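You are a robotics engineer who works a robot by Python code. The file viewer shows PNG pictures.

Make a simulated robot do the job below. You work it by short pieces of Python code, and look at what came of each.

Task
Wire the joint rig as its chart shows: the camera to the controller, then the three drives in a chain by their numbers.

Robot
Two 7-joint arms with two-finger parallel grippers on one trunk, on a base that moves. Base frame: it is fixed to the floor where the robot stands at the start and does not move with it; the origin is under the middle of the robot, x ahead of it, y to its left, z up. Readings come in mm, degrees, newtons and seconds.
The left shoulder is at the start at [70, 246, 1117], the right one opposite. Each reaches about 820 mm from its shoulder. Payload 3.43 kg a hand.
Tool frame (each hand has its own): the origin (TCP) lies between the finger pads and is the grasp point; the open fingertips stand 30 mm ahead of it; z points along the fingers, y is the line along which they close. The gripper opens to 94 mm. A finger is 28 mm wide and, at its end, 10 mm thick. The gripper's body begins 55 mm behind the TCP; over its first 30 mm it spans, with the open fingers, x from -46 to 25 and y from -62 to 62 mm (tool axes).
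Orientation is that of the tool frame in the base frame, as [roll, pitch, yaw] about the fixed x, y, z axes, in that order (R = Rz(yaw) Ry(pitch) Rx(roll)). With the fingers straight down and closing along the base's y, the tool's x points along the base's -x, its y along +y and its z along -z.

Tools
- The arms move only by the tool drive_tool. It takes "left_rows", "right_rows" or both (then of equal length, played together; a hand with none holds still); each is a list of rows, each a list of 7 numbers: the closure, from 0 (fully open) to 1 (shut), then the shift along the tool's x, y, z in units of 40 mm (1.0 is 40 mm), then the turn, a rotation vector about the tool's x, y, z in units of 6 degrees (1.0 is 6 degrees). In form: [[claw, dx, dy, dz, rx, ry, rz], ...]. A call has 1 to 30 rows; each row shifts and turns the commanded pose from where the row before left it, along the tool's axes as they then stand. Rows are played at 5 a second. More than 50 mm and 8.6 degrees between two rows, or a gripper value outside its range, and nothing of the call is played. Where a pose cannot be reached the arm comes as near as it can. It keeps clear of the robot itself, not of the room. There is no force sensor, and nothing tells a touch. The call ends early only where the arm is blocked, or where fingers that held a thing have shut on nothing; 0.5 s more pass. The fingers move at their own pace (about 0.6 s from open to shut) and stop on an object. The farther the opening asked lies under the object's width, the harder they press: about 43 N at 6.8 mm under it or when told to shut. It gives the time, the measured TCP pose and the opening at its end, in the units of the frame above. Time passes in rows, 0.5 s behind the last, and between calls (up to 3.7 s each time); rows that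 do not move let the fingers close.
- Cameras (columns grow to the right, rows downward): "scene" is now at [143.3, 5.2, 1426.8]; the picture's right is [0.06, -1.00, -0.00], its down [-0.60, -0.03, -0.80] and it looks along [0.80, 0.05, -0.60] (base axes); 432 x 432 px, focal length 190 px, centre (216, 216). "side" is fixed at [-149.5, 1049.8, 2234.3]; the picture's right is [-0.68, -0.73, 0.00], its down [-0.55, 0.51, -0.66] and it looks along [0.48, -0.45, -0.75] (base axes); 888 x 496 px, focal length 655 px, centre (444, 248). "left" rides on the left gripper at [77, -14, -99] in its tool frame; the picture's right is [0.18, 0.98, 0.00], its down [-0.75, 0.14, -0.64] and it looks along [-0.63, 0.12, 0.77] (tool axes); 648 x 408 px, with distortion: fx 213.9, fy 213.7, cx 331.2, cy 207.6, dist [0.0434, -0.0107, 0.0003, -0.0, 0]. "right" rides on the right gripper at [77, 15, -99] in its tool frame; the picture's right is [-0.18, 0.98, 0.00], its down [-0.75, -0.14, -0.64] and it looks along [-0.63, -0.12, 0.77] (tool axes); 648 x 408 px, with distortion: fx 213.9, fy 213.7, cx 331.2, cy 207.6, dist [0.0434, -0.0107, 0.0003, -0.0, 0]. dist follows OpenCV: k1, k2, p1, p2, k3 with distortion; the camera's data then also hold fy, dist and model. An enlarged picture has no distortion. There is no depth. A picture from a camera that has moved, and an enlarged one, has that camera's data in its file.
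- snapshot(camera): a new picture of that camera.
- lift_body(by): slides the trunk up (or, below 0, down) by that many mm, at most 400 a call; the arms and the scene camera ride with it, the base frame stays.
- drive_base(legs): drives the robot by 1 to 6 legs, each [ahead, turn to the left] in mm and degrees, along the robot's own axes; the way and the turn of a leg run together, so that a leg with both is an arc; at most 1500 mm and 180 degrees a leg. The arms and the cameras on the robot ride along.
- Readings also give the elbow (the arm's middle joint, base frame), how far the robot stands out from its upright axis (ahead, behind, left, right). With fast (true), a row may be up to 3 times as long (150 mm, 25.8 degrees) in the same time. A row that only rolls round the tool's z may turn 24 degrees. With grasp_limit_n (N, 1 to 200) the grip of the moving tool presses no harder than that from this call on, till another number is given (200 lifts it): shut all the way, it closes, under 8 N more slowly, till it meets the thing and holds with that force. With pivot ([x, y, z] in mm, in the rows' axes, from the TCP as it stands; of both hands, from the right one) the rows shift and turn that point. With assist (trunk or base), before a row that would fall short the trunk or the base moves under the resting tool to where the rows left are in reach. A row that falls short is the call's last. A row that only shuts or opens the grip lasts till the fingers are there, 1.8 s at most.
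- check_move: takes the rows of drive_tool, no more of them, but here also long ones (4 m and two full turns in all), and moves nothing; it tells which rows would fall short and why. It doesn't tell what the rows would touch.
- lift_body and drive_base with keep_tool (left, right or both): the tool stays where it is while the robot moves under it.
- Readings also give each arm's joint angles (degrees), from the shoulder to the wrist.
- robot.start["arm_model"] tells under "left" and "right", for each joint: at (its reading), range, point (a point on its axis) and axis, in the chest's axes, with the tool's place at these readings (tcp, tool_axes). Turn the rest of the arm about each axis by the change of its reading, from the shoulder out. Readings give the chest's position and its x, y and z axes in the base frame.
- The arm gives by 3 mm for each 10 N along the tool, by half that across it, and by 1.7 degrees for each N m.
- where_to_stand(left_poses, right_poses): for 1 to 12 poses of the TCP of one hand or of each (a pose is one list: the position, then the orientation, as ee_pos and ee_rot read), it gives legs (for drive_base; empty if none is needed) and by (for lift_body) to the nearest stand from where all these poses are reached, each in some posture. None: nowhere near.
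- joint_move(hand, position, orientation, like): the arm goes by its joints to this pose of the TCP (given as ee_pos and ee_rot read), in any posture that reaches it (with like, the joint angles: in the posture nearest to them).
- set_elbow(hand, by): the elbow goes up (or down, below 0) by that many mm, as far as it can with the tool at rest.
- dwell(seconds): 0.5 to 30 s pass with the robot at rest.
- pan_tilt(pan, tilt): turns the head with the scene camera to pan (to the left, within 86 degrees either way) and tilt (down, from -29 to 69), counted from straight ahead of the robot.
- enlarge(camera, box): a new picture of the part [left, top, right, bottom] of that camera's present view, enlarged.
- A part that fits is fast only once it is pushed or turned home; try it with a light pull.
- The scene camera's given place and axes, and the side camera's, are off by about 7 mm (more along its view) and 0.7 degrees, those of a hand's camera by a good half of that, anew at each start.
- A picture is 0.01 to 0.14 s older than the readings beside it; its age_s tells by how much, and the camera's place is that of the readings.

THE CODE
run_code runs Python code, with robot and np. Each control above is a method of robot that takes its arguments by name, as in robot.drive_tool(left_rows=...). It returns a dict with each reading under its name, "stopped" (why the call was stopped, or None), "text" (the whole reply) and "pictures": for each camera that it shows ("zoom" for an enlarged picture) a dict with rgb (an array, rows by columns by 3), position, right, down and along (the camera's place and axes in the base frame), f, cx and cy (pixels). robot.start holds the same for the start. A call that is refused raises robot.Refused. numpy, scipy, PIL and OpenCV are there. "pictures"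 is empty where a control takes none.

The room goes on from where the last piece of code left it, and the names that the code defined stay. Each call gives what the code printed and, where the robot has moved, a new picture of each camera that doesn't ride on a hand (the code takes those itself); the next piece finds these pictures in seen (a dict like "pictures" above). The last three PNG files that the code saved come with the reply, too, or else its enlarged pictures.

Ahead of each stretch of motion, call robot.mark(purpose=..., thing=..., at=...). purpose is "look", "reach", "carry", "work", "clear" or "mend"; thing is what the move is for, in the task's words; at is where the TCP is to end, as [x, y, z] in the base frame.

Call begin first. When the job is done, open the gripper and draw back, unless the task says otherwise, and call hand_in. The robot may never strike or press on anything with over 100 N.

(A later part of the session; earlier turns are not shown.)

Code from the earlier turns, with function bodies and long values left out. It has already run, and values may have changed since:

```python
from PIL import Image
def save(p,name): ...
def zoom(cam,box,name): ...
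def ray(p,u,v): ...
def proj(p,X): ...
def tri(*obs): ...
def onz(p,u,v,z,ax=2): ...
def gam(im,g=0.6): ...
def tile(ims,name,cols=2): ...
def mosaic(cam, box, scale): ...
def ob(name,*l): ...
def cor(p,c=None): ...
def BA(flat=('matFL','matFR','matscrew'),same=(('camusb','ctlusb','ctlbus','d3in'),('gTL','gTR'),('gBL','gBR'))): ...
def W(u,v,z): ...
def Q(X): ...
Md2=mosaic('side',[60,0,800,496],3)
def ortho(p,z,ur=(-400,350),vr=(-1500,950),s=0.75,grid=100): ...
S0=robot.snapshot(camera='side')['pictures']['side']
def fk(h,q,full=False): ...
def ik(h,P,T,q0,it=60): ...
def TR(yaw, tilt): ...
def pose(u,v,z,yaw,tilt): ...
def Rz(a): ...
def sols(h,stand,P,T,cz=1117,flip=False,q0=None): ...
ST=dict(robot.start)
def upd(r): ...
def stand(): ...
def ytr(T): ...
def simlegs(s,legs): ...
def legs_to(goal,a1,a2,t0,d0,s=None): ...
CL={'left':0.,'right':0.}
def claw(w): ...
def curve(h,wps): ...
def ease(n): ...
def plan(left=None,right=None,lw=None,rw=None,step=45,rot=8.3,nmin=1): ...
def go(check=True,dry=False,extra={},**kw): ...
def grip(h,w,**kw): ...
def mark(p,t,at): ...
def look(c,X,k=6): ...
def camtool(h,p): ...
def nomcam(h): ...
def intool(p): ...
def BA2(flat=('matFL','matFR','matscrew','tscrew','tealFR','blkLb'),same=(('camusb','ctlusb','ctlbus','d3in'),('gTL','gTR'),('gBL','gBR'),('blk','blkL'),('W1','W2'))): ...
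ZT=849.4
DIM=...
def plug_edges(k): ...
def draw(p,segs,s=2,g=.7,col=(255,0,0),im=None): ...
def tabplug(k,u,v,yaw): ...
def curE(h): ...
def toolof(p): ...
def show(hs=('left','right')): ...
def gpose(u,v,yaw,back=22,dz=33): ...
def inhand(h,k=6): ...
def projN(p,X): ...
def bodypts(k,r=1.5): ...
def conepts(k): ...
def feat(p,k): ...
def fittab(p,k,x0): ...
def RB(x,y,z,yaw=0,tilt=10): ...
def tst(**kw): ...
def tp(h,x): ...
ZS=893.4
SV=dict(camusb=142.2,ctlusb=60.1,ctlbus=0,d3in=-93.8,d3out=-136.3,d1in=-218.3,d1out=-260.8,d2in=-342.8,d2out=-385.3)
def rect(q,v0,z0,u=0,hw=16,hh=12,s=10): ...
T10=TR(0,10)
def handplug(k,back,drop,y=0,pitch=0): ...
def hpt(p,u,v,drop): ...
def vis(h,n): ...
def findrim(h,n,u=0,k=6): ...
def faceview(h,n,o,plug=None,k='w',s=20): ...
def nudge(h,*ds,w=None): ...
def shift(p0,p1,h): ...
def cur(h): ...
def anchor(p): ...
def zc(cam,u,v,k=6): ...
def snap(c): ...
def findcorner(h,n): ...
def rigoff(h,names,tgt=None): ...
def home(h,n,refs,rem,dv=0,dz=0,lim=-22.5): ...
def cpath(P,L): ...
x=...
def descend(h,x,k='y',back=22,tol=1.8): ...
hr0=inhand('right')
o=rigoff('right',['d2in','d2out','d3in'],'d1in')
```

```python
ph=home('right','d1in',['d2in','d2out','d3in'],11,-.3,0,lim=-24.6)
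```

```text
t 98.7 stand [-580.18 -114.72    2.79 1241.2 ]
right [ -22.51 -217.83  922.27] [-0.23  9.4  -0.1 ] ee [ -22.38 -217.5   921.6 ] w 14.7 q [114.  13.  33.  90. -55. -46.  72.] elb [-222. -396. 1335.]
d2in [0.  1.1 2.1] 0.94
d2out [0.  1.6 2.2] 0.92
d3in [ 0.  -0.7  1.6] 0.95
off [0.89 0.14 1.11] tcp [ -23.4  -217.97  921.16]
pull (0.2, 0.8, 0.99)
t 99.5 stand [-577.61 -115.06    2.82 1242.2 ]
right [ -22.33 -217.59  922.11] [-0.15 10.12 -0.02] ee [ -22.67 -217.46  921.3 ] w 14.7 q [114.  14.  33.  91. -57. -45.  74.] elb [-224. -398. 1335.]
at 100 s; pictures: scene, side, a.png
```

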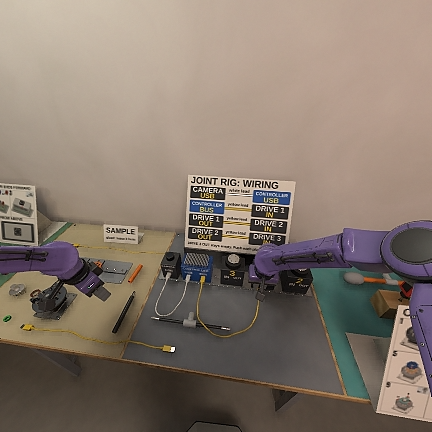

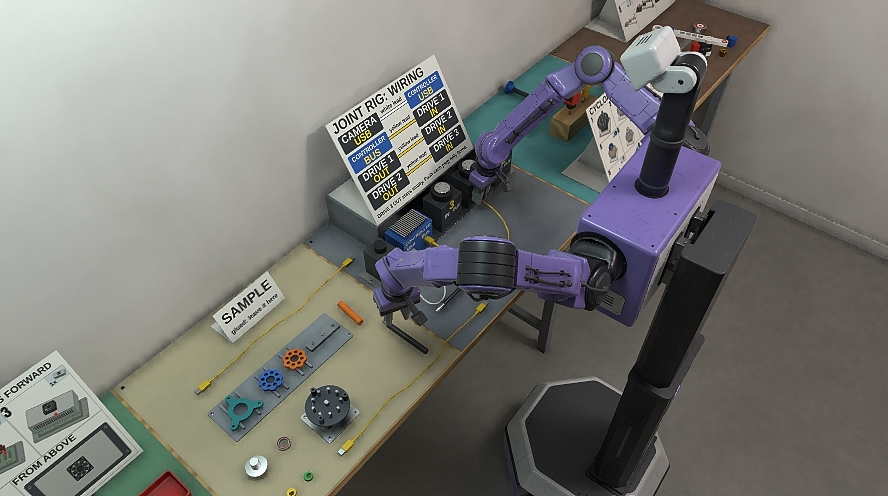

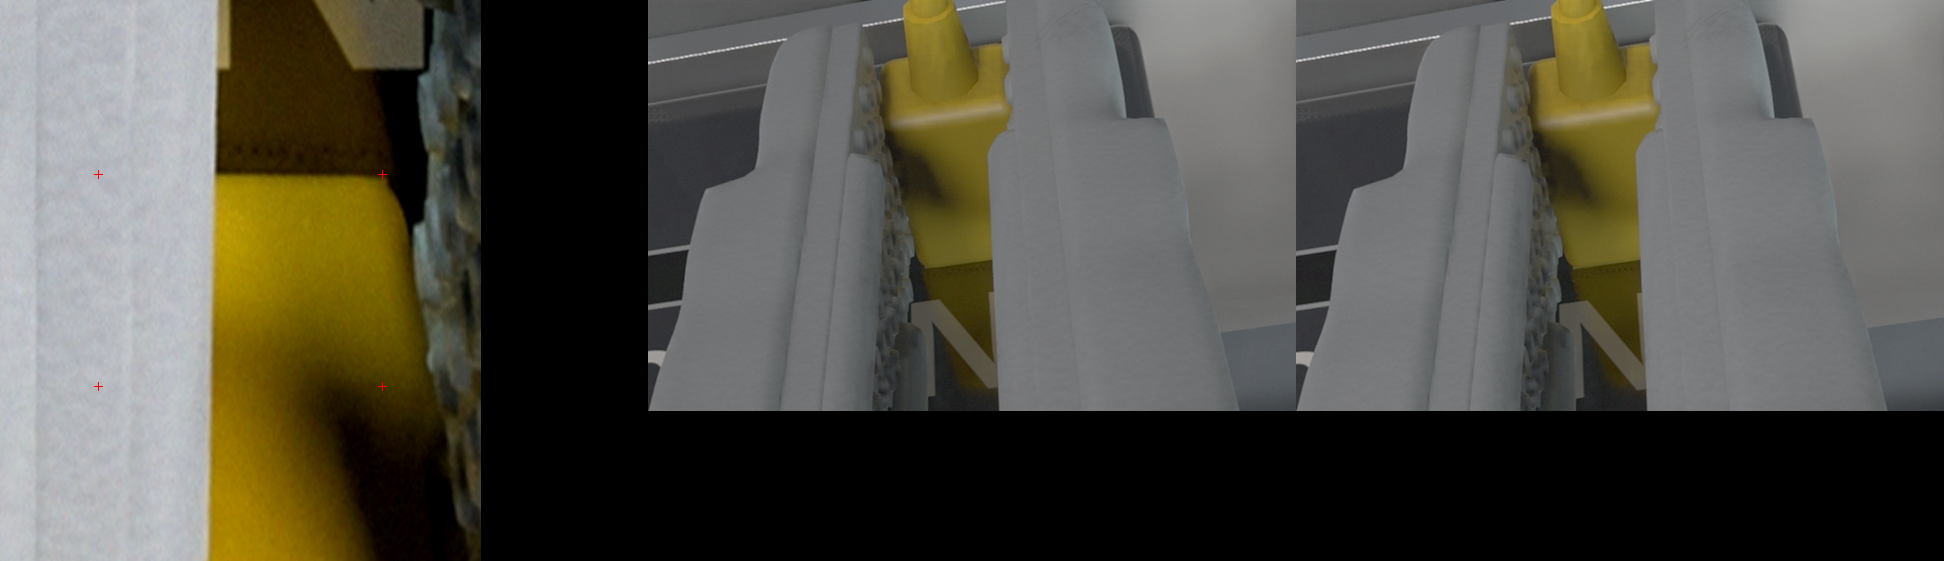

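```python
nudge('right',(-1.6,0,0));s=shift(ph,inhand('right'),'right');print(s,ytr(cur('right')[1]))
if abs(s[1])<3:
    mark('clear','first yellow lead',(-35,-220,970))
    grip('right',32)
    mark('reach','second yellow lead',(132,188,883))
    go(right=[((-35,-220,970),T10),RB(440,-220,1060,-50)],left=[RB(450,240,1060,50)],lw=36,rw=36)
    show();ps=look('scene',(-90,-100,ZS),2.6);save(ps,'a.png')
    legs=legs_to([-492,430,0],60,70,80,450);print(legs)
    upd(robot.drive_base(legs=legs));show()
```

```text
(0.4, 1.4, 0.99) [-0.24 10.3  -0.03]
right width 31.6
["left joints allow a turn about the tool's z of: [310.0, -60.0]", "right joints allow a turn about the tool's z of: [110.0, -320.0]"]
t 103.7 stand [-578.76 -115.41    2.81 1241.8 ]
left [-140.3   146.31 1059.74] [52.76 10.13  0.31] ee [-140.15  145.87 1059.8 ] w 35.6 q [157.  -4.   4. 121.  -2. -36.  74.] elb [-382.  117. 1499.]
right [-127.74 -313.32 1059.78] [-47.35   9.79   0.24] ee [-127.49 -313.44 1059.5 ] w 35.5 q [153.  20.  18. 123. -40. -51. 114.] elb [-344. -444. 1472.]
[[60.0, 86.7], [461.8, 0.0], [70.0, -89.5]]
t 114.1 stand [-482.65  437.83    0.04 1242.5 ]
left [ -30.65  677.31 1058.82] [49.85 10.01  0.23] ee [ -30.7   677.36 1058.5 ] w 35.6 q [157.  -4.   4. 121.  -2. -37.  74.] elb [-277.  660. 1497.]
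right [ -42.12  216.52 1058.86] [-50.05   9.73  -0.06] ee [ -42.67  216.4  1058.3 ] w 35.5 q [153.  20.  18. 123. -40. -51. 113.] elb [-264.  101. 1476.]
at 114 s; pictures: scene, side, a.png
```

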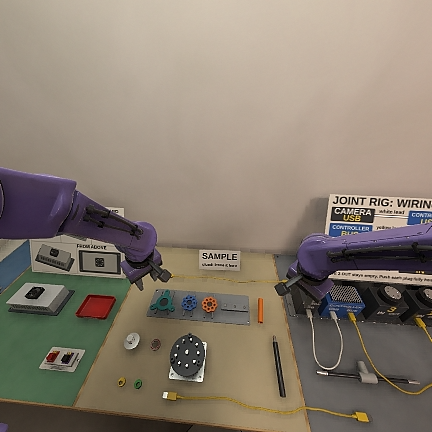

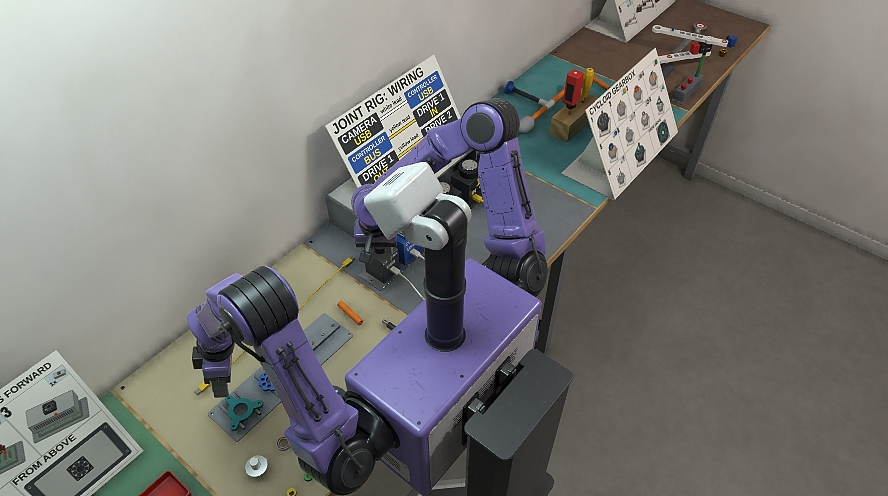

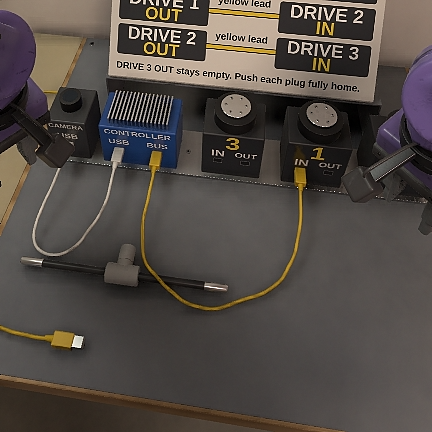

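```python
def crop(p,X,r=90):
    u,v=np.round(proj(cor(p),W(*X))).astype(int);q=dict(p);q['rgb']=p['rgb'][v-r:v+r,u-r:u+r];q['cx']=p['cx']-(u-r);q['cy']=p['cy']-(v-r);return q
xC1=fittab(look('side',(132,180,855),12),'y',[132,168,-90]);xC2=fittab(crop(Md2,(121,680,855)),'y',[121,692,90]);print(xC1,xC2)
g1,g2=gpose(xC1[0],xC1[1],-90),gpose(xC2[0],xC2[1],90)
if go(right=[((90,225,1020),TR(-80,10)),(g1[0]+[0,4,45],g1[1])],left=[((80,672,1010),TR(80,10)),(g2[0]+[0,-2,45],g2[1])],step=38):
    show()
    pr=look('right',(xC1[0],xC1[1]+10,855),5);x1=fittab(pr,'y',xC1);pl=look('left',(xC2[0],xC2[1]-10,855),5);x2=fittab(pl,'y',xC2);print(x1,x2)
    tile([draw(cor(pl),tabplug('y',*x2),s=1),draw(cor(pr),tabplug('y',*x1),s=1),snap('left')['rgb'],snap('right')['rgb']],'a.png')
```

```text
[132.67 169.98 -88.28] [120.9  686.3   89.59]
["left joints allow a turn about the tool's z of: [330.0, -70.0]", "right joints allow a turn about the tool's z of: [70.0, -320.0]"]
t 116.5 stand [-482.61  437.33    0.04 1243.  ]
left [119.65 661.16 926.75] [90.16 10.12  0.11] ee [119.78 661.12 926.8 ] w 35.6 q [113. -13.  -8.  68.  17. -54. 111.] elb [-140.  621. 1327.]
right [133.33 195.24 927.61] [-89.66   9.7    0.09] ee [132.9  194.69 927.1 ] w 35.5 q [110.   7.  16.  65. -19. -61. 130.] elb [-131.  166. 1314.]
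[133.12 169.19 -89.52] [119.28 688.12  92.19]
at 117 s; pictures: scene, side, a.png
```

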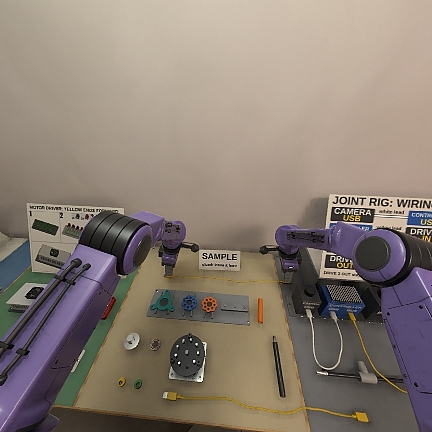

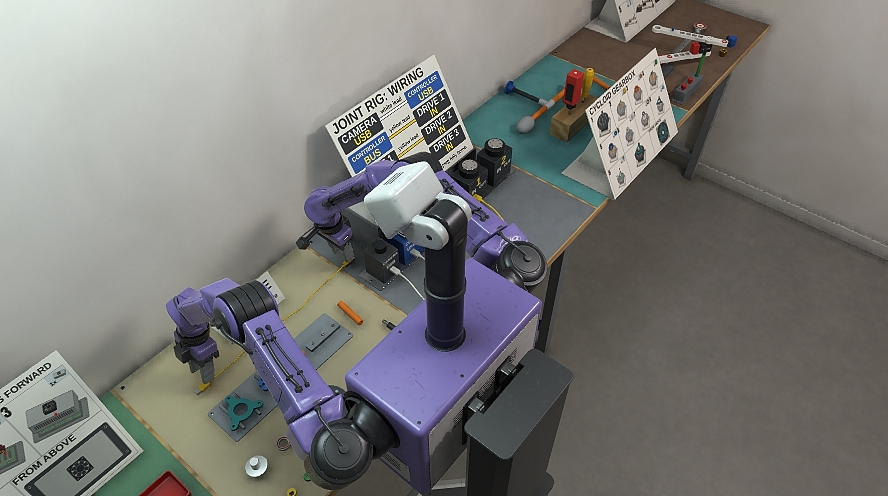

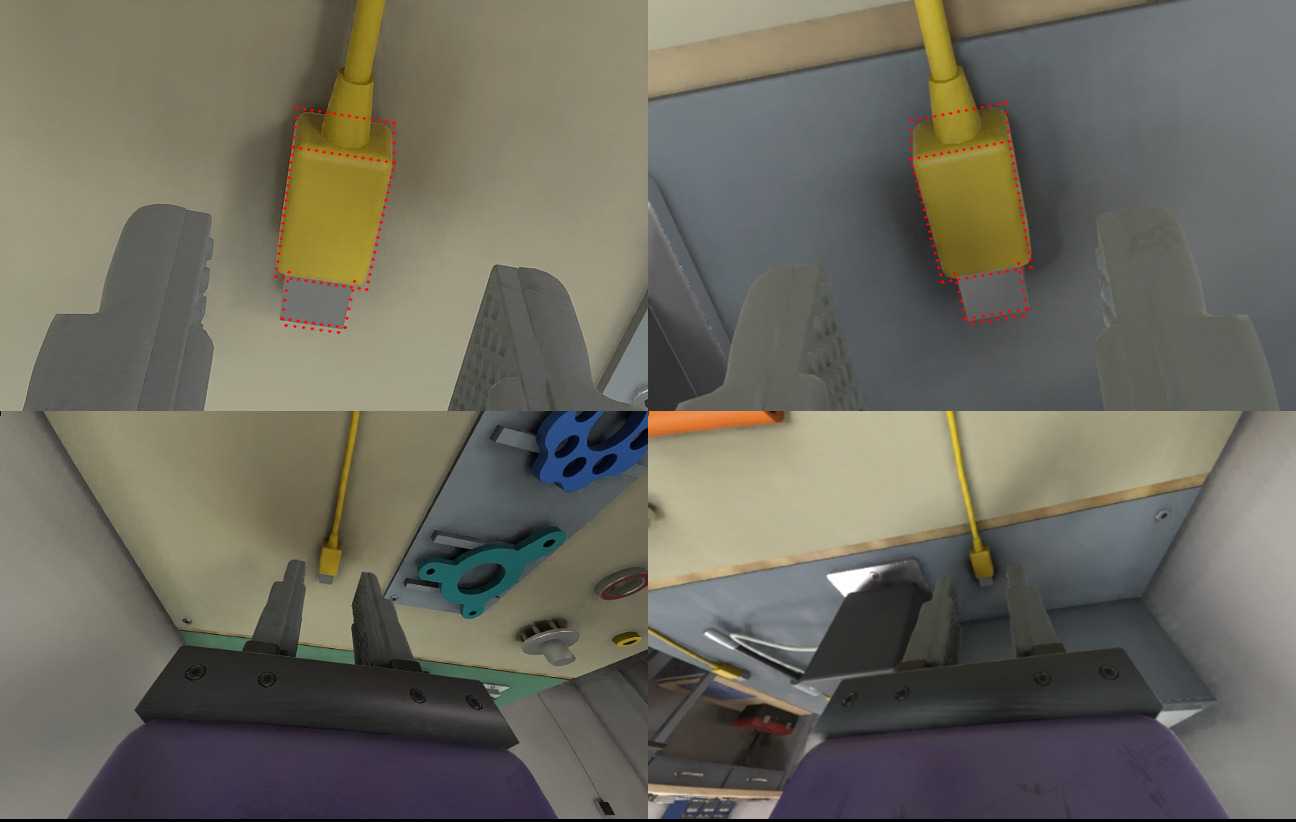

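```python
x2[2]=91
XS={'right':x1,'left':x2};G={h:gpose(*x,dz=33.3) for h,x in XS.items()}
if go(right=[G['right']],left=[G['left']],lw=30,rw=30,step=20):
    show();E={}
    for h,x in XS.items():
        p=look(h,np.r_[x[:2],855]+Rz(x[2])@[-10,0,0],4);xx=fittab(p,'y',x);E[h]=Rz(-x[2])@(gpose(*xx,dz=33.3)[0]-cur(h)[0]);print(h,xx,E[h])
    if max(np.abs(e).max() for e in E.values())<1.9:
        upd(robot.drive_tool(left_rows=[[1,0,0,0,0,0,0]],right_rows=[[1,0,0,0,0,0,0]]));CL.update(left=1.,right=1.);show()
    HP={h:inhand(h) for h in XS};DR={h:cur(h)[0][2]-ZT-5.75 for h in XS};print(DR)
    tile([draw(cor(intool(HP[h])),handplug('y',22+E[h][0],DR[h],.3 if h=='left' else -.3),s=1.4) for h in('left','right')],'a.png')
```

```text
["left joints allow a turn about the tool's z of: [320.0, -70.0]", "right joints allow a turn about the tool's z of: [70.0, -320.0]"]
t 117.9 stand [-482.8   437.45    0.04 1243.  ]
left [120.08 666.01 883.44] [90.7  10.17  0.05] ee [120.12 666.72 883.6 ] w 29.8 q [106. -12.  -9.  63.  17. -52. 111.] elb [-132.  626. 1292.]
right [134.72 192.07 883.19] [-89.74  10.21   0.03] ee [134.46 191.96 882.5 ] w 29.6 q [103.   5.  15.  58. -20. -59. 128.] elb [-126.  172. 1276.]
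right [132.43 168.95 -89.56] [ 1.1  -2.47 -0.49]
left [118.77 687.47  92.52] [-0.51  0.36 -0.74]
{'right': np.float64(28.04296879912647), 'left': np.float64(28.287762671869473)}
at 118 s; pictures: scene, side, a.png
```

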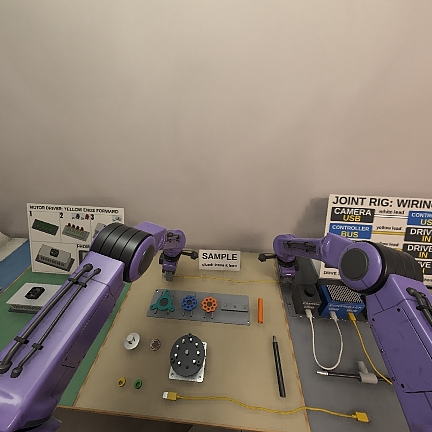

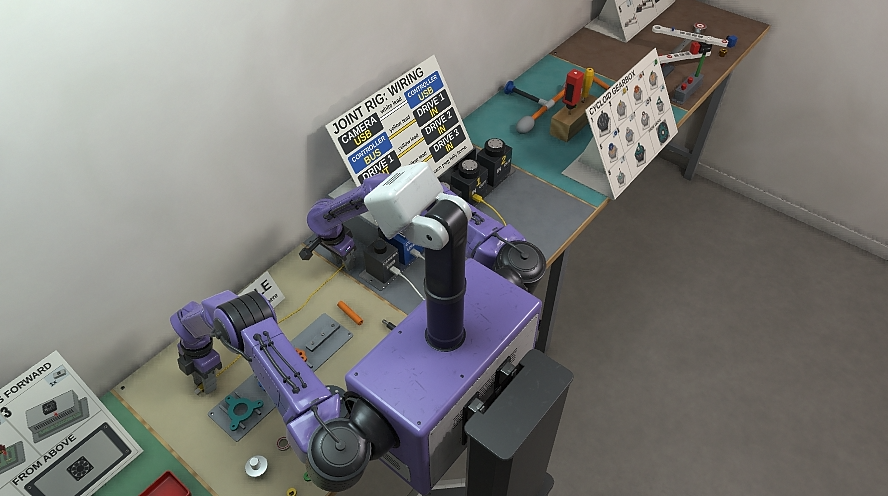

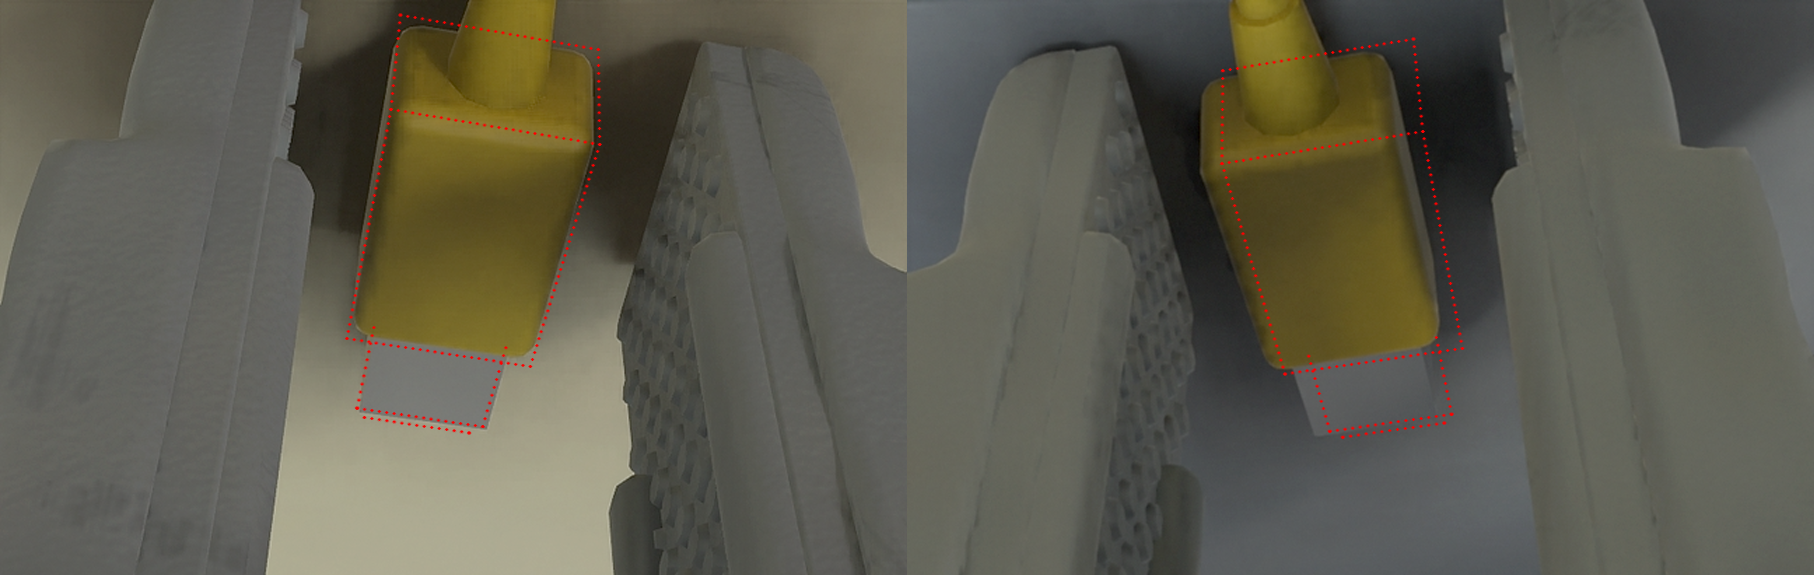

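```python
upd(robot.drive_tool(left_rows=[[1,0,0,0,0,0,0]],right_rows=[[1,0,0,0,0,0,0]]));CL.update(left=1.,right=1.);print(ST['left_gripper_width'],ST['right_gripper_width'])
HP={h:inhand(h) for h in XS}
if min(ST['left_gripper_width'],ST['right_gripper_width'])>13:
    mark('carry','second yellow lead',(-22,-260,921))
    go(left=[((112,660,950),TR(90,10)),((60,655,1080),TR(68,10)),RB(420,225,1130,20)],right=[((127,205,950),TR(-90,10)),((70,265,1080),TR(-68,10)),RB(420,-75,1130,-20)],step=40)
    show()
    tile([gam(p['rgb']) for p in(HP['left'],HP['right'],inhand('left'),inhand('right'))],'a.png')
```

```text
14.5 14.7
["left joints allow a turn about the tool's z of: [290.0, -90.0]", "right joints allow a turn about the tool's z of: [100.0, -340.0]"]
t 122.4 stand [-482.6   437.42    0.03 1242.3 ]
left [ -62.93  662.33 1130.78] [20.1  10.13  0.33] ee [ -63.02  662.71 1130.6 ] w 14.5 q [169.  25.  16. 128. -30. -56.  77.] elb [-337.  798. 1495.]
right [ -62.44  364.31 1133.05] [-20.17  10.11  -0.14] ee [ -62.24  364.59 1132.6 ] w 14.7 q [153.  15.  44. 118. -30. -64. 103.] elb [-261.  137. 1483.]
at 122 s; pictures: scene, side, a.png
```

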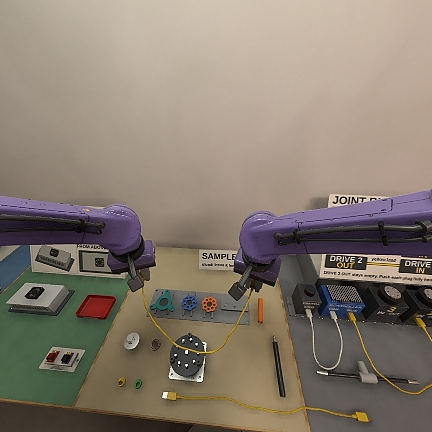

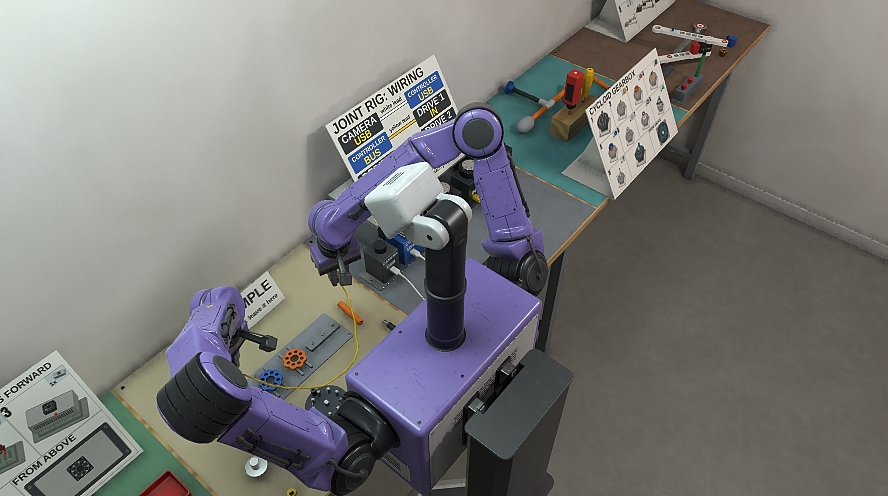

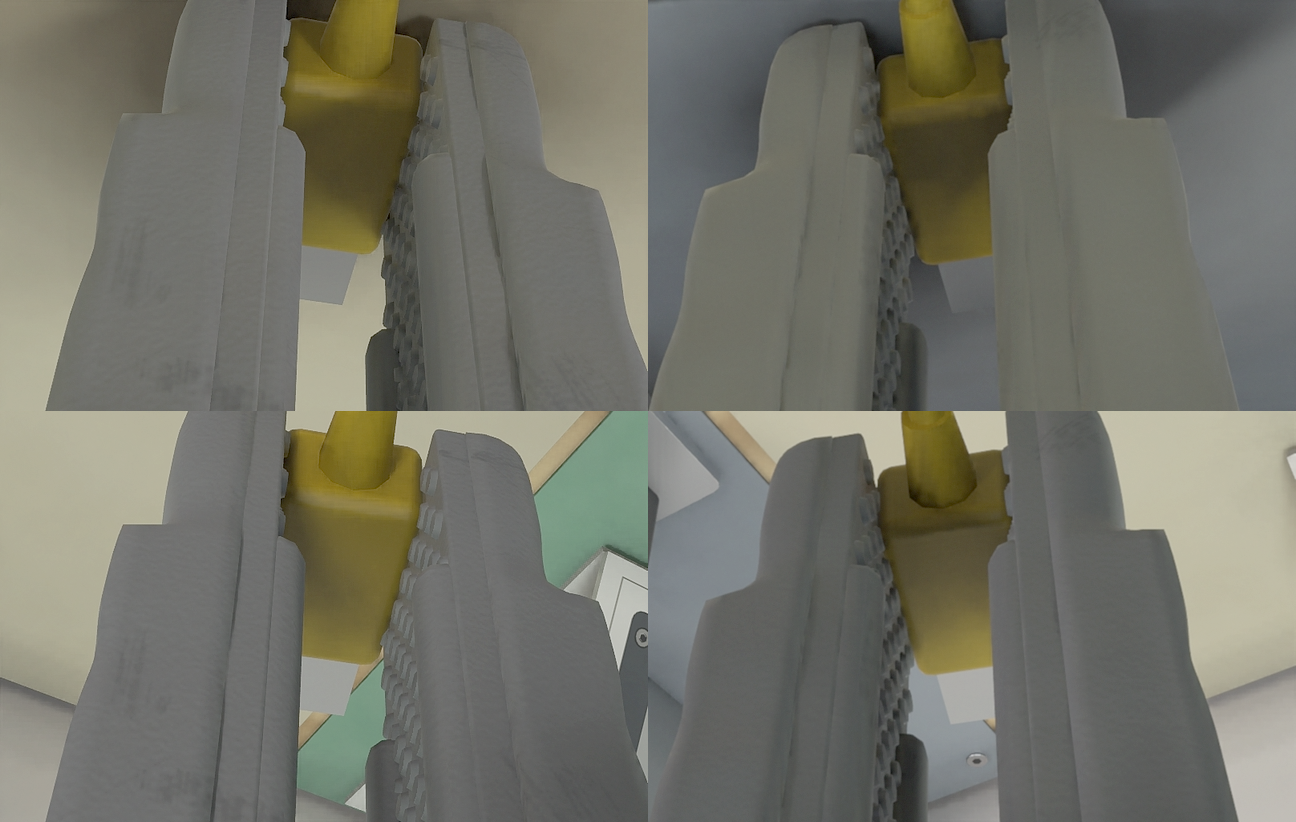

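```python
sc,sd=snap('scene'),snap('side')
lo=Q(tri((cor(sc),200,352),(cor(sd),313,388))[0]);gb=Q(tri((cor(sc),187,351),(cor(S0),326,402))[0]);print(lo,gb)
print('L',hpt(HP['left'],342,304.5,DR['left']-4),'R',hpt(HP['right'],302,313,DR['right']-4),'prev R',hpt(hr0,302,317,27.4-4))
if lo[2]>gb[2]+25:
    legs=legs_to([-572,-285,0],-40,0,85,-700);print(legs)
    upd(robot.drive_base(legs=legs));show()
```

```text
[-134.96  514.61  900.82] [-164.17  536.2   913.85]
L [ 32.41   5.82 -24.29] R [ 35.03  -6.24 -24.04] prev R [ 35.08  -6.27 -23.4 ]
at 122 s; pictures: none, as the robot has not moved
```

```python
for z in(940,960,980): X=Q(onz(cor(sc),200,352,z));print(X,np.hypot(X[0]+77,1103-z))
legs=legs_to([-572,-285,0],-40,0,85,-700);print(legs)
upd(robot.drive_base(legs=legs));show()
```

```text
[-170.52  496.36  940.  ] 187.92335400360616
[-176.42  494.57  960.  ] 174.1633346188499
[-182.31  492.78  980.  ] 161.9261769843085
[[-40.0, 84.8], [-700.6, 0.0], [0.0, -84.9]]
t 133.8 stand [-578.58 -275.14   -0.93 1241.7 ]
left [-155.32  -56.83 1131.4 ] [19.24 10.15  0.18] ee [-155.18  -56.72 1131.  ] w 14.5 q [170.  25.  16. 128. -30. -56.  77.] elb [-426.   83. 1498.]
right [-161.71 -355.87 1131.75] [-21.18  10.04  -0.22] ee [-161.91 -356.67 1131.2 ] w 14.7 q [153.  15.  43. 118. -30. -64. 103.] elb [-365. -580. 1485.]
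at 134 s; pictures: scene, side
```

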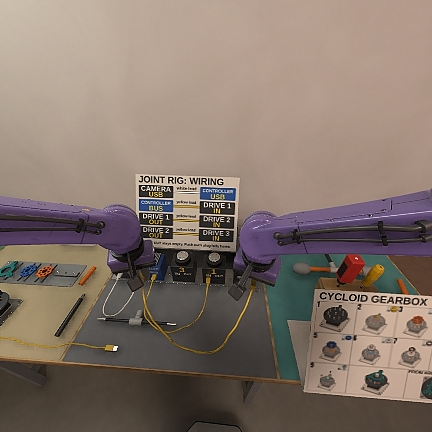

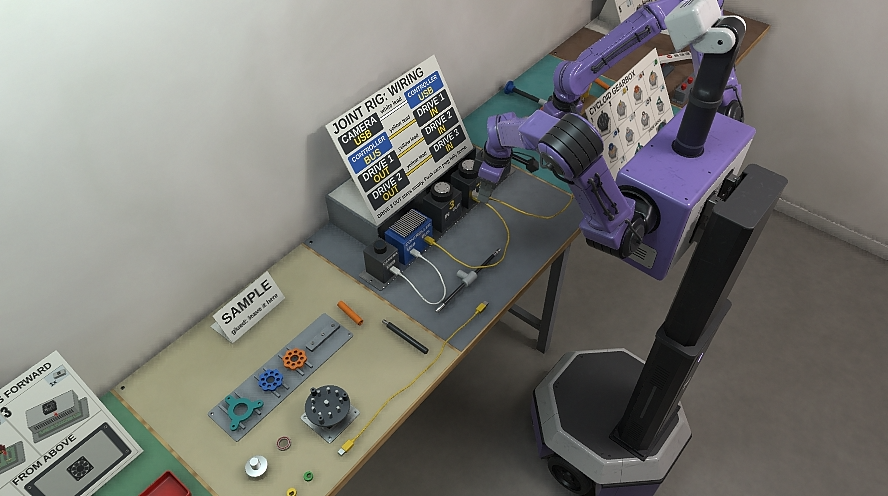

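```python
mark('carry','second yellow lead, plug for DRIVE 1 OUT',(-22,-260.5,922))
if go(left=[((-85,-245,985),TR(4,10)),((-52,-260.3,930),T10),((-42,-260.5,922),T10)],right=[((-75,-420,985),TR(-3,10))],step=40):
    show()
    o=rigoff('left',['d2in','d2out','d3out'],'d1out')
    p=inhand('left');pd=look('side',(-100,-260,ZS),4)
    tile([faceview('left','d1out',o),draw(cor(intool(p)),handplug('y',21.6,28.2,.1),s=1),pd['rgb'][:,120:768]],'a.png',3)
```

```text
["left joints allow a turn about the tool's z of: [260.0, -80.0]", "right joints allow a turn about the tool's z of: [150.0, -260.0]"]
t 136.7 stand [-578.46 -274.96   -0.92 1241.7 ]
left [ -42.52 -260.37  922.56] [-0.09 10.04  0.04] ee [ -42.32 -260.34  922.4 ] w 14.5 q [117.  -8.  29.  84. -38. -41.  71.] elb [-241.  -88. 1349.]
right [ -75.89 -418.22  984.64] [-3.03 10.22 -0.1 ] ee [ -75.85 -417.88  983.9 ] w 14.7 q [128.  19.  33. 106. -56. -48.  78.] elb [-278. -603. 1393.]
d2in [0.  0.2 1. ] 0.97
d2out [0.  0.5 1.2] 0.96
d3out [0.  0.5 0.1] 0.95
d1out [0.  0.2 0.6] 0.97
off [0.   0.25 0.64] tcp [ -42.52 -260.62  921.92]
at 137 s; pictures: scene, side, a.png
```

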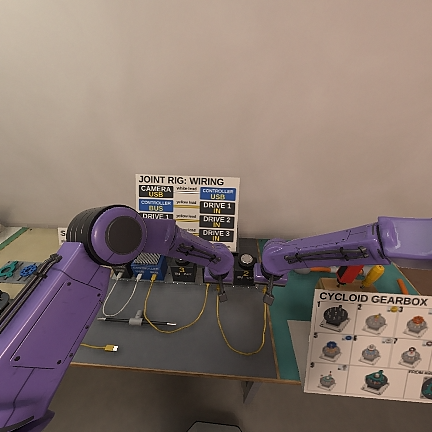

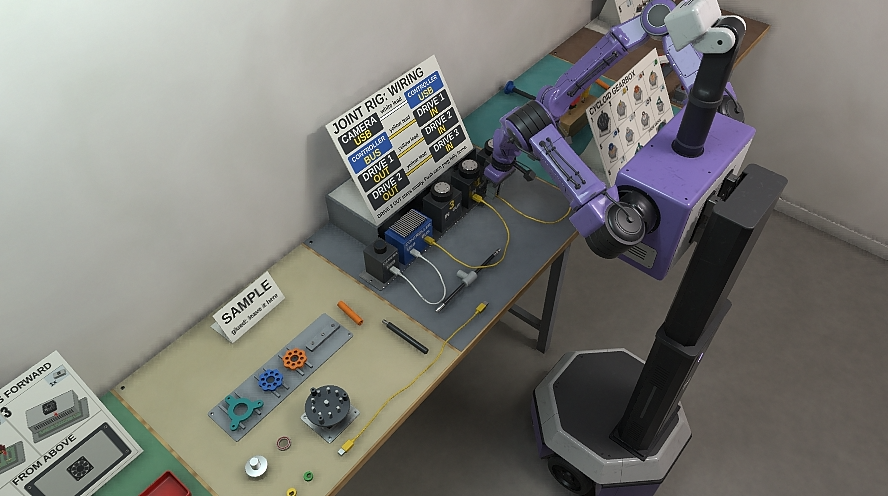

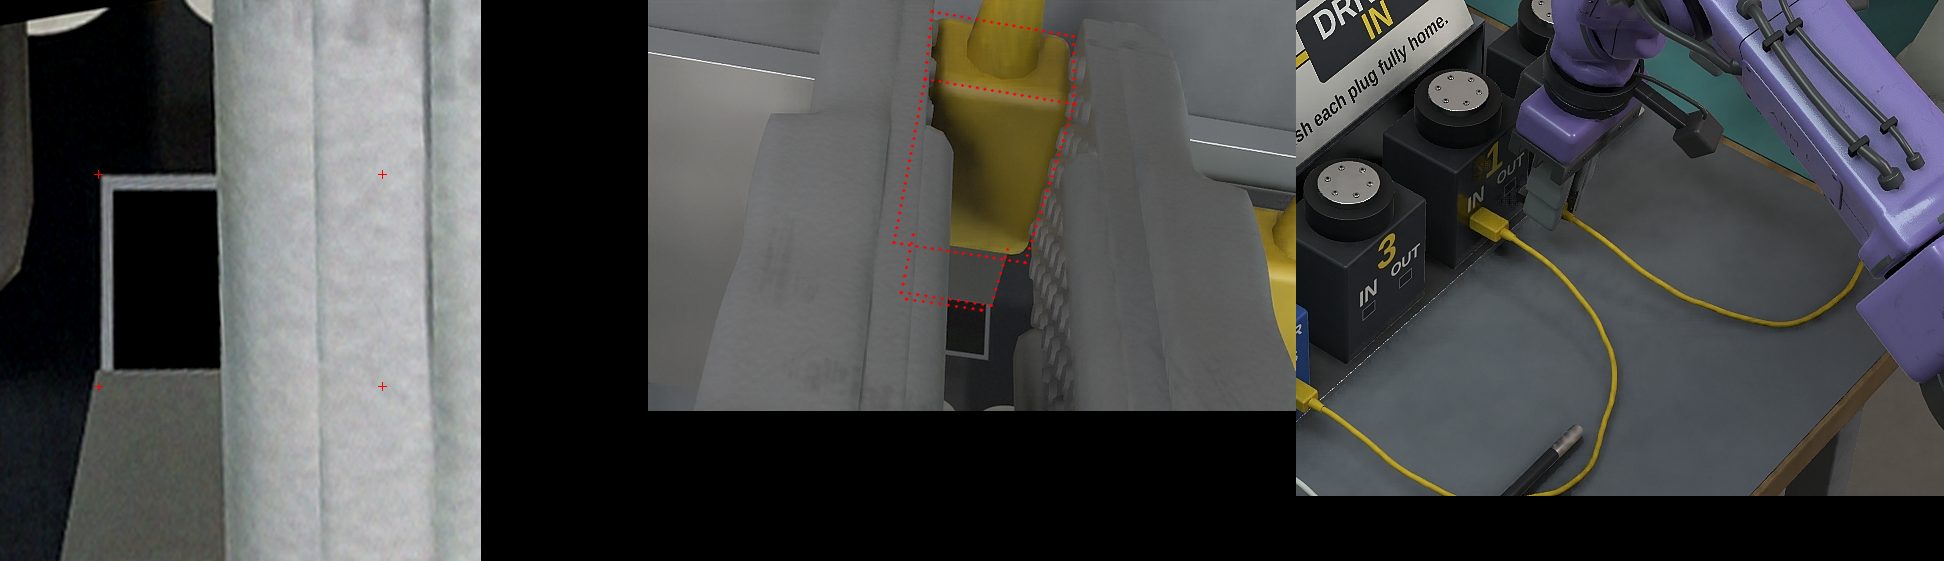

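```python
def insert(h,n,refs,u0,back,dv,dz,vt,zt):
    d=-back-9.3-u0;nudge(h,(d*.2,dv,dz),(d*.27,0,0),(d*.27,0,0),(d*.26,0,0));show([h])
    o=rigoff(h,refs,n);c=cur(h)[0]-o;Image.fromarray(faceview(h,n,o)).save('b.png')
    if c[0]>-back-11.6 and abs(c[1]-vt)<.9 and abs(c[2]-zt)<.9:
        return home(h,n,refs,-back-c[0]-.6,.7*(vt-c[1]),.7*(zt-c[2]),lim=-back-1.1)
    print('NOT PUSHED')
mark('work','yellow plug into DRIVE 1 OUT',(-21.6,-260.3,921.7))
ph=insert('left','d1out',['d2in','d2out','d3out'],-42.5,21.6,.2,-.15,-260.3,921.7)
```

```text
t 138.1 stand [-580.05 -274.74   -0.92 1241.3 ]
left [ -31.07 -260.41  922.99] [-0.07 10.2   0.07] ee [ -30.66 -260.68  922.9 ] w 14.5 q [115.  -8.  29.  80. -38. -42.  70.] elb [-240.  -90. 1338.]
d2in [0.  0.1 3.2] 0.95
d2out [0.  0.7 3.5] 0.94
d3out [ 0.  -0.8  2.1] 0.95
d1out [ 0.  -0.6  2.7] 0.95
off [ 0.76 -0.37  2.1 ] tcp [ -31.84 -260.03  920.89]
t 139.5 stand [-580.86 -274.84   -0.92 1240.2 ]
left [ -19.9  -260.14  923.07] [-0.09  9.37  0.16] ee [ -19.58 -260.04  923.4 ] w 14.5 q [112.  -6.  31.  76. -37. -47.  68.] elb [-233.  -80. 1329.]
d2in [0.  0.4 2.4] 0.95
d2out [0.  0.9 2.6] 0.94
d3out [0.  0.1 1.4] 0.95
off [0.28 0.43 1.85] tcp [ -20.18 -260.58  921.22]
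pull (-0.8, 1.4, 0.99)
t 140.3 stand [-577.53 -275.58   -0.93 1240.7 ]
left [ -20.12 -260.03  922.78] [-0.09 10.07  0.08] ee [ -19.96 -259.89  923.1 ] w 14.5 q [114.  -7.  31.  78. -38. -45.  69.] elb [-236.  -81. 1332.]
at 140 s; pictures: scene, side, b.png, a.png
```

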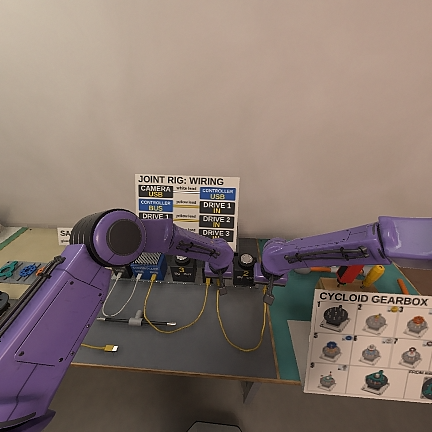

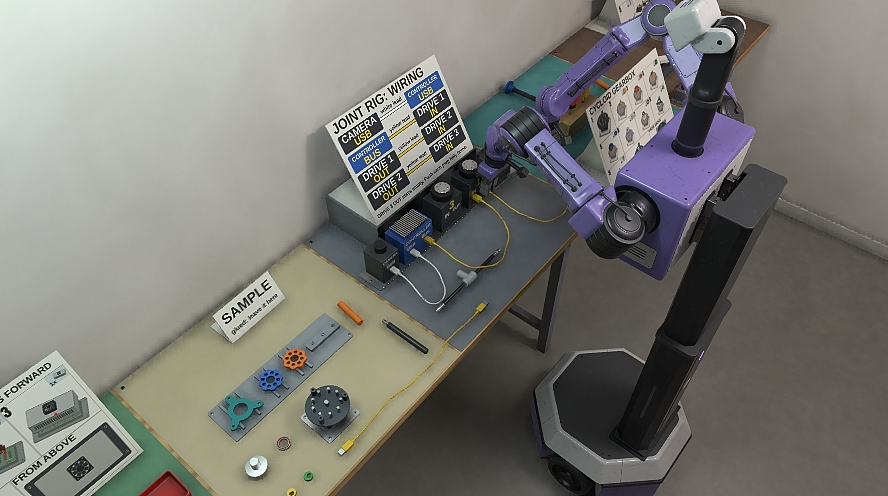

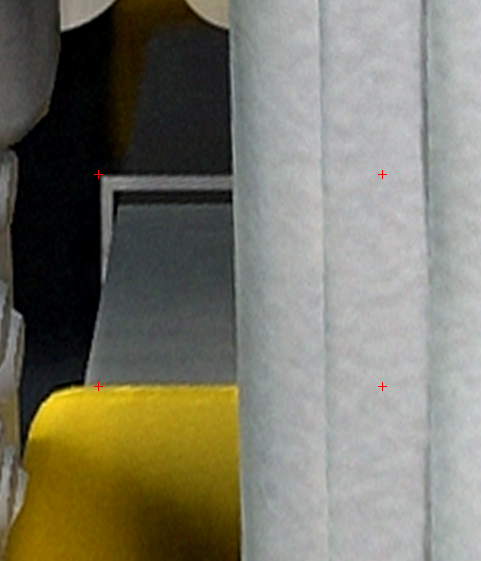

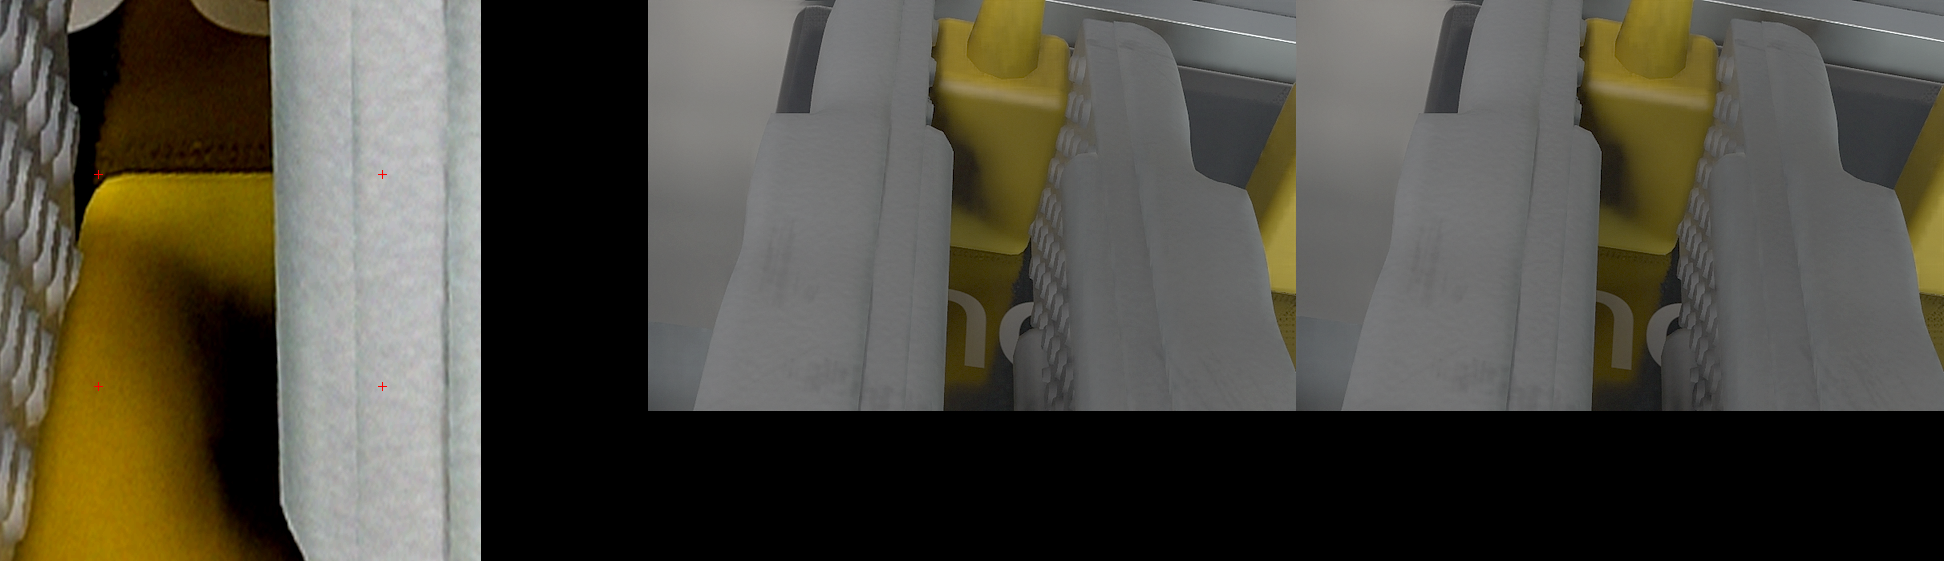

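```python
xA=fittab(look('scene',(-249,68,855),10),'y',[-249,58,-90]);print(xA);gA=gpose(xA[0],xA[1],-90)
mark('clear','second yellow lead',(-35,-255,970))
grip('left',28)
go(left=[((-33,-259,968),T10),((-80,-200,995),TR(-12,10))])
mark('carry','second yellow lead, plug for DRIVE 2 IN',(-23,-342.5,922))
if go(left=[((-200,-10,985),TR(-62,10)),(gA[0]+[0,0,44],gA[1])],lw=36,right=[((-60,-360,955),T10),((-43,-342.5,922.5),T10)]):
    show()
    o=rigoff('right',['d2out','d3out'],'d2in')
    p=inhand('right');pl=look('left',(xA[0],xA[1]+10,855),5);x=fittab(pl,'y',xA);print(x)
    tile([faceview('right','d2in',o),draw(cor(intool(p)),handplug('y',23.7,27.7,-.3),s=1),draw(cor(pl),tabplug('y',*x),s=1)],'a.png',3)
```

```text
[-249.88   64.12  -88.45]
left width 28.4
["left joints allow a turn about the tool's z of: [260.0, -130.0]"]
["left joints allow a turn about the tool's z of: [120.0, -340.0]", "right joints allow a turn about the tool's z of: [130.0, -260.0]"]
t 145.2 stand [-578.58 -275.85   -0.92 1241.6 ]
left [-248.64   88.47  924.07] [-90.12  10.02   0.1 ] ee [-248.38   88.58  923.8 ] w 35.6 q [166.  60. -25. 129. -65. -41. -54.] elb [-440.  223. 1366.]
right [ -44.5  -341.79  924.37] [-0.12 10.05  0.07] ee [ -44.84 -342.02  923.7 ] w 14.7 q [113.   5.  37.  88. -56. -47.  78.] elb [-239. -537. 1335.]
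d2out not seen 0.11
d3out not seen None
d2in [ 0.  -1.3  2.5] 0.96
off [ 0.  -1.3  2.5] tcp [ -44.5  -340.49  921.87]
[-249.63   59.32  -88.89]
at 145 s; pictures: scene, side, a.png
```

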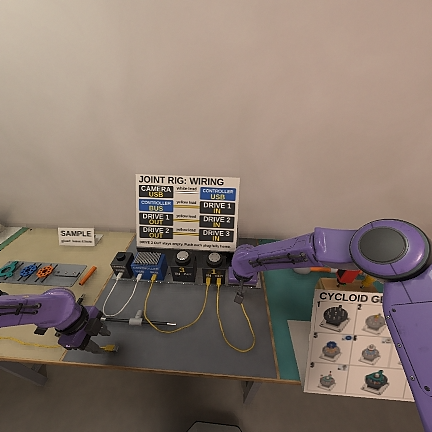

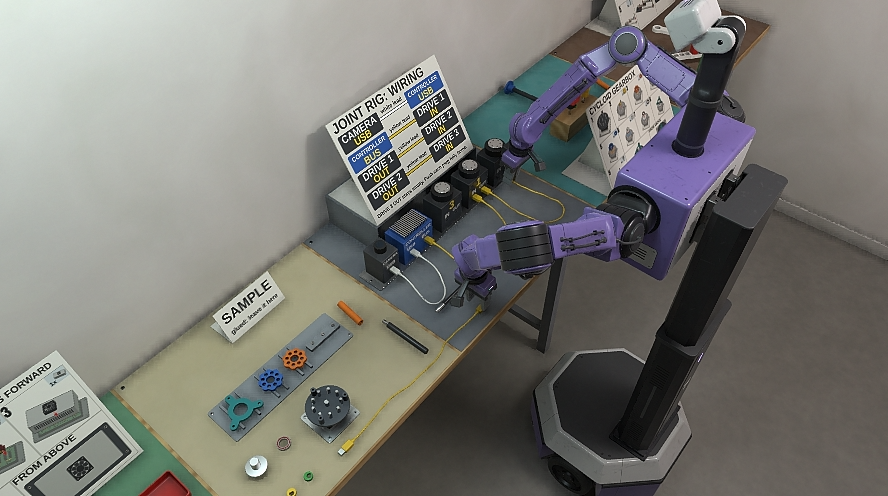

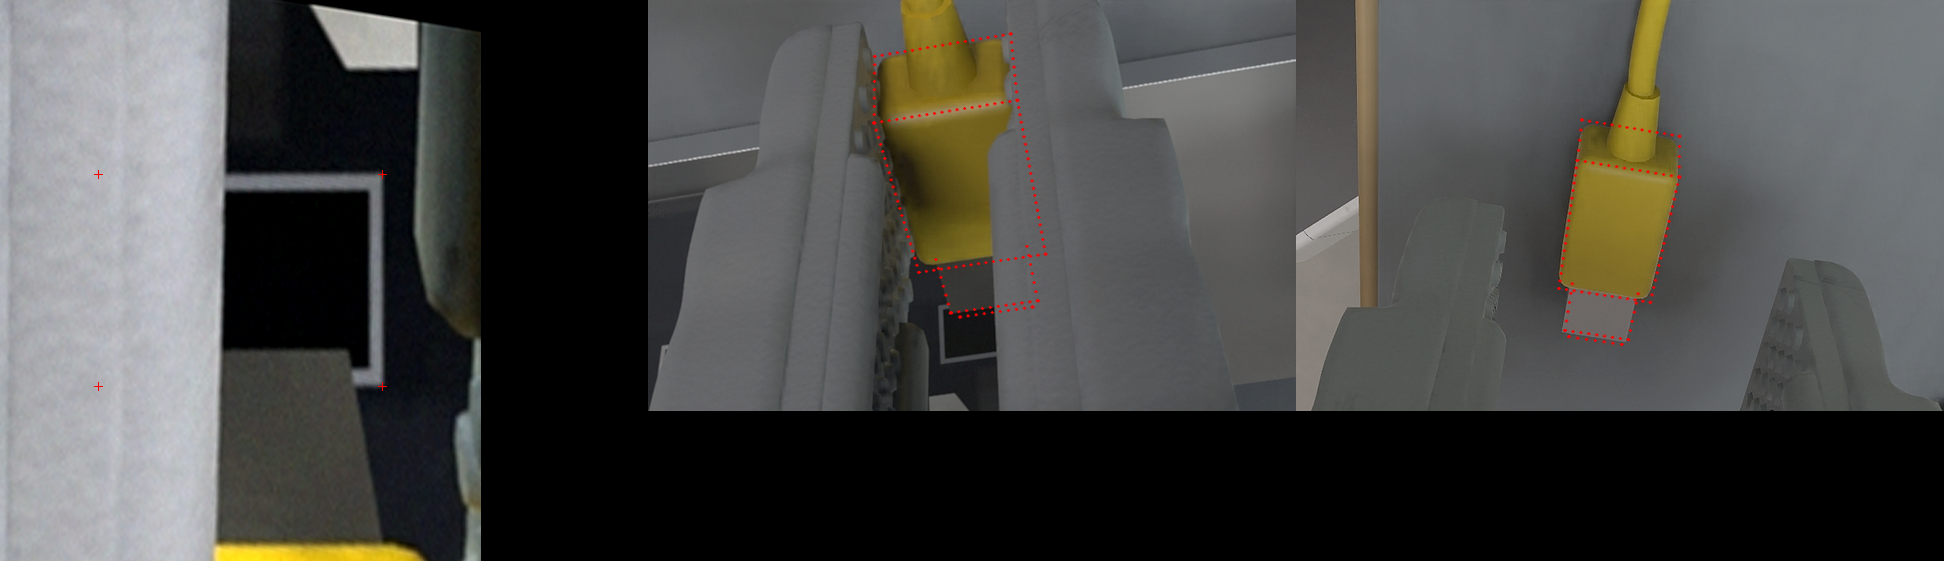

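```python
mark('work','yellow plug into DRIVE 2 IN',(-23,-342.6,921.5))
nudge('right',(2.5,-2.1,-.8),(3.2,0,0),(3.2,0,0),(3,0,0));show(['right'])
o=rigoff('right',[],'d2in')
Image.fromarray(faceview('right','d2in',o)).save('a.png')
```

```text
t 146.3 stand [-579.66 -274.9    -0.92 1241.2 ]
right [ -31.96 -343.45  921.95] [-0.16  9.92  0.09] ee [ -32.   -343.33  921.1 ] w 14.7 q [111.   6.  38.  85. -54. -48.  76.] elb [-235. -538. 1327.]
d2in [ 0.  -1.   2.6] 0.93
off [ 0.  -1.   2.6] tcp [ -31.96 -342.45  919.36]
at 146 s; pictures: scene, side, a.png
```

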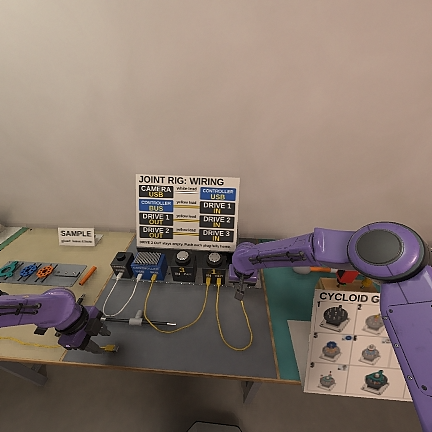

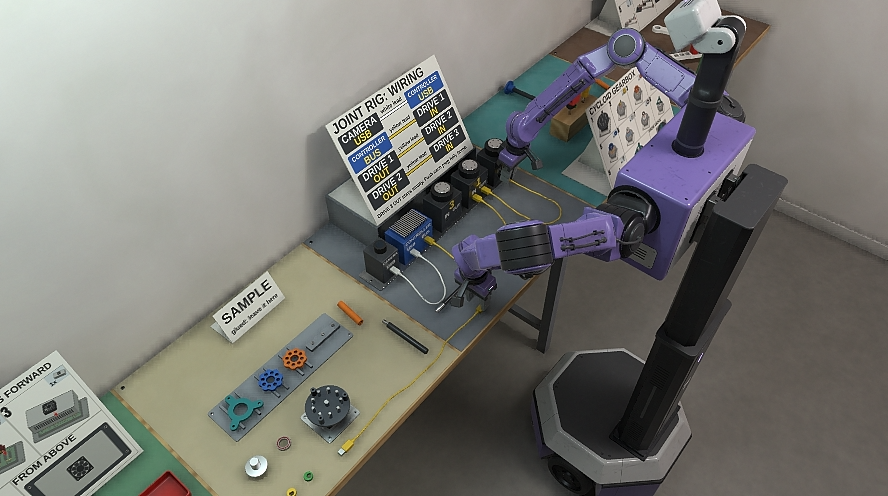

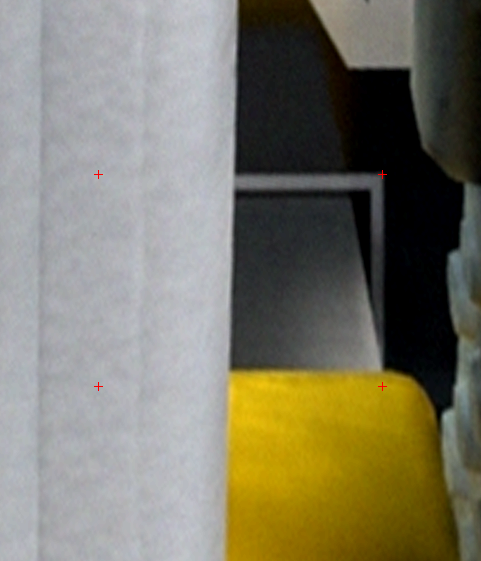

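```python
ph=home('right','d2in',[],10.2,-.3,0,lim=-22.5)
```

```text
t 147.4 stand [-580.63 -276.08   -0.93 1242.  ]
right [ -20.51 -342.89  922.33] [-0.05  9.25 -0.08] ee [ -20.66 -343.03  921.7 ] w 14.7 q [109.   5.  39.  81. -51. -51.  72.] elb [-231. -534. 1317.]
off [0. 0. 0.] tcp [ -20.51 -342.89  922.33]
pull (0.4, 1.6, 1.0)
t 148.1 stand [-579.11 -274.57   -0.91 1242.7 ]
right [ -20.81 -342.83  921.46] [-0.13 10.07  0.01] ee [ -21.06 -342.97  921.3 ] w 14.7 q [110.   5.  38.  82. -53. -49.  74.] elb [-235. -531. 1321.]
at 148 s; pictures: scene, side, a.png
```

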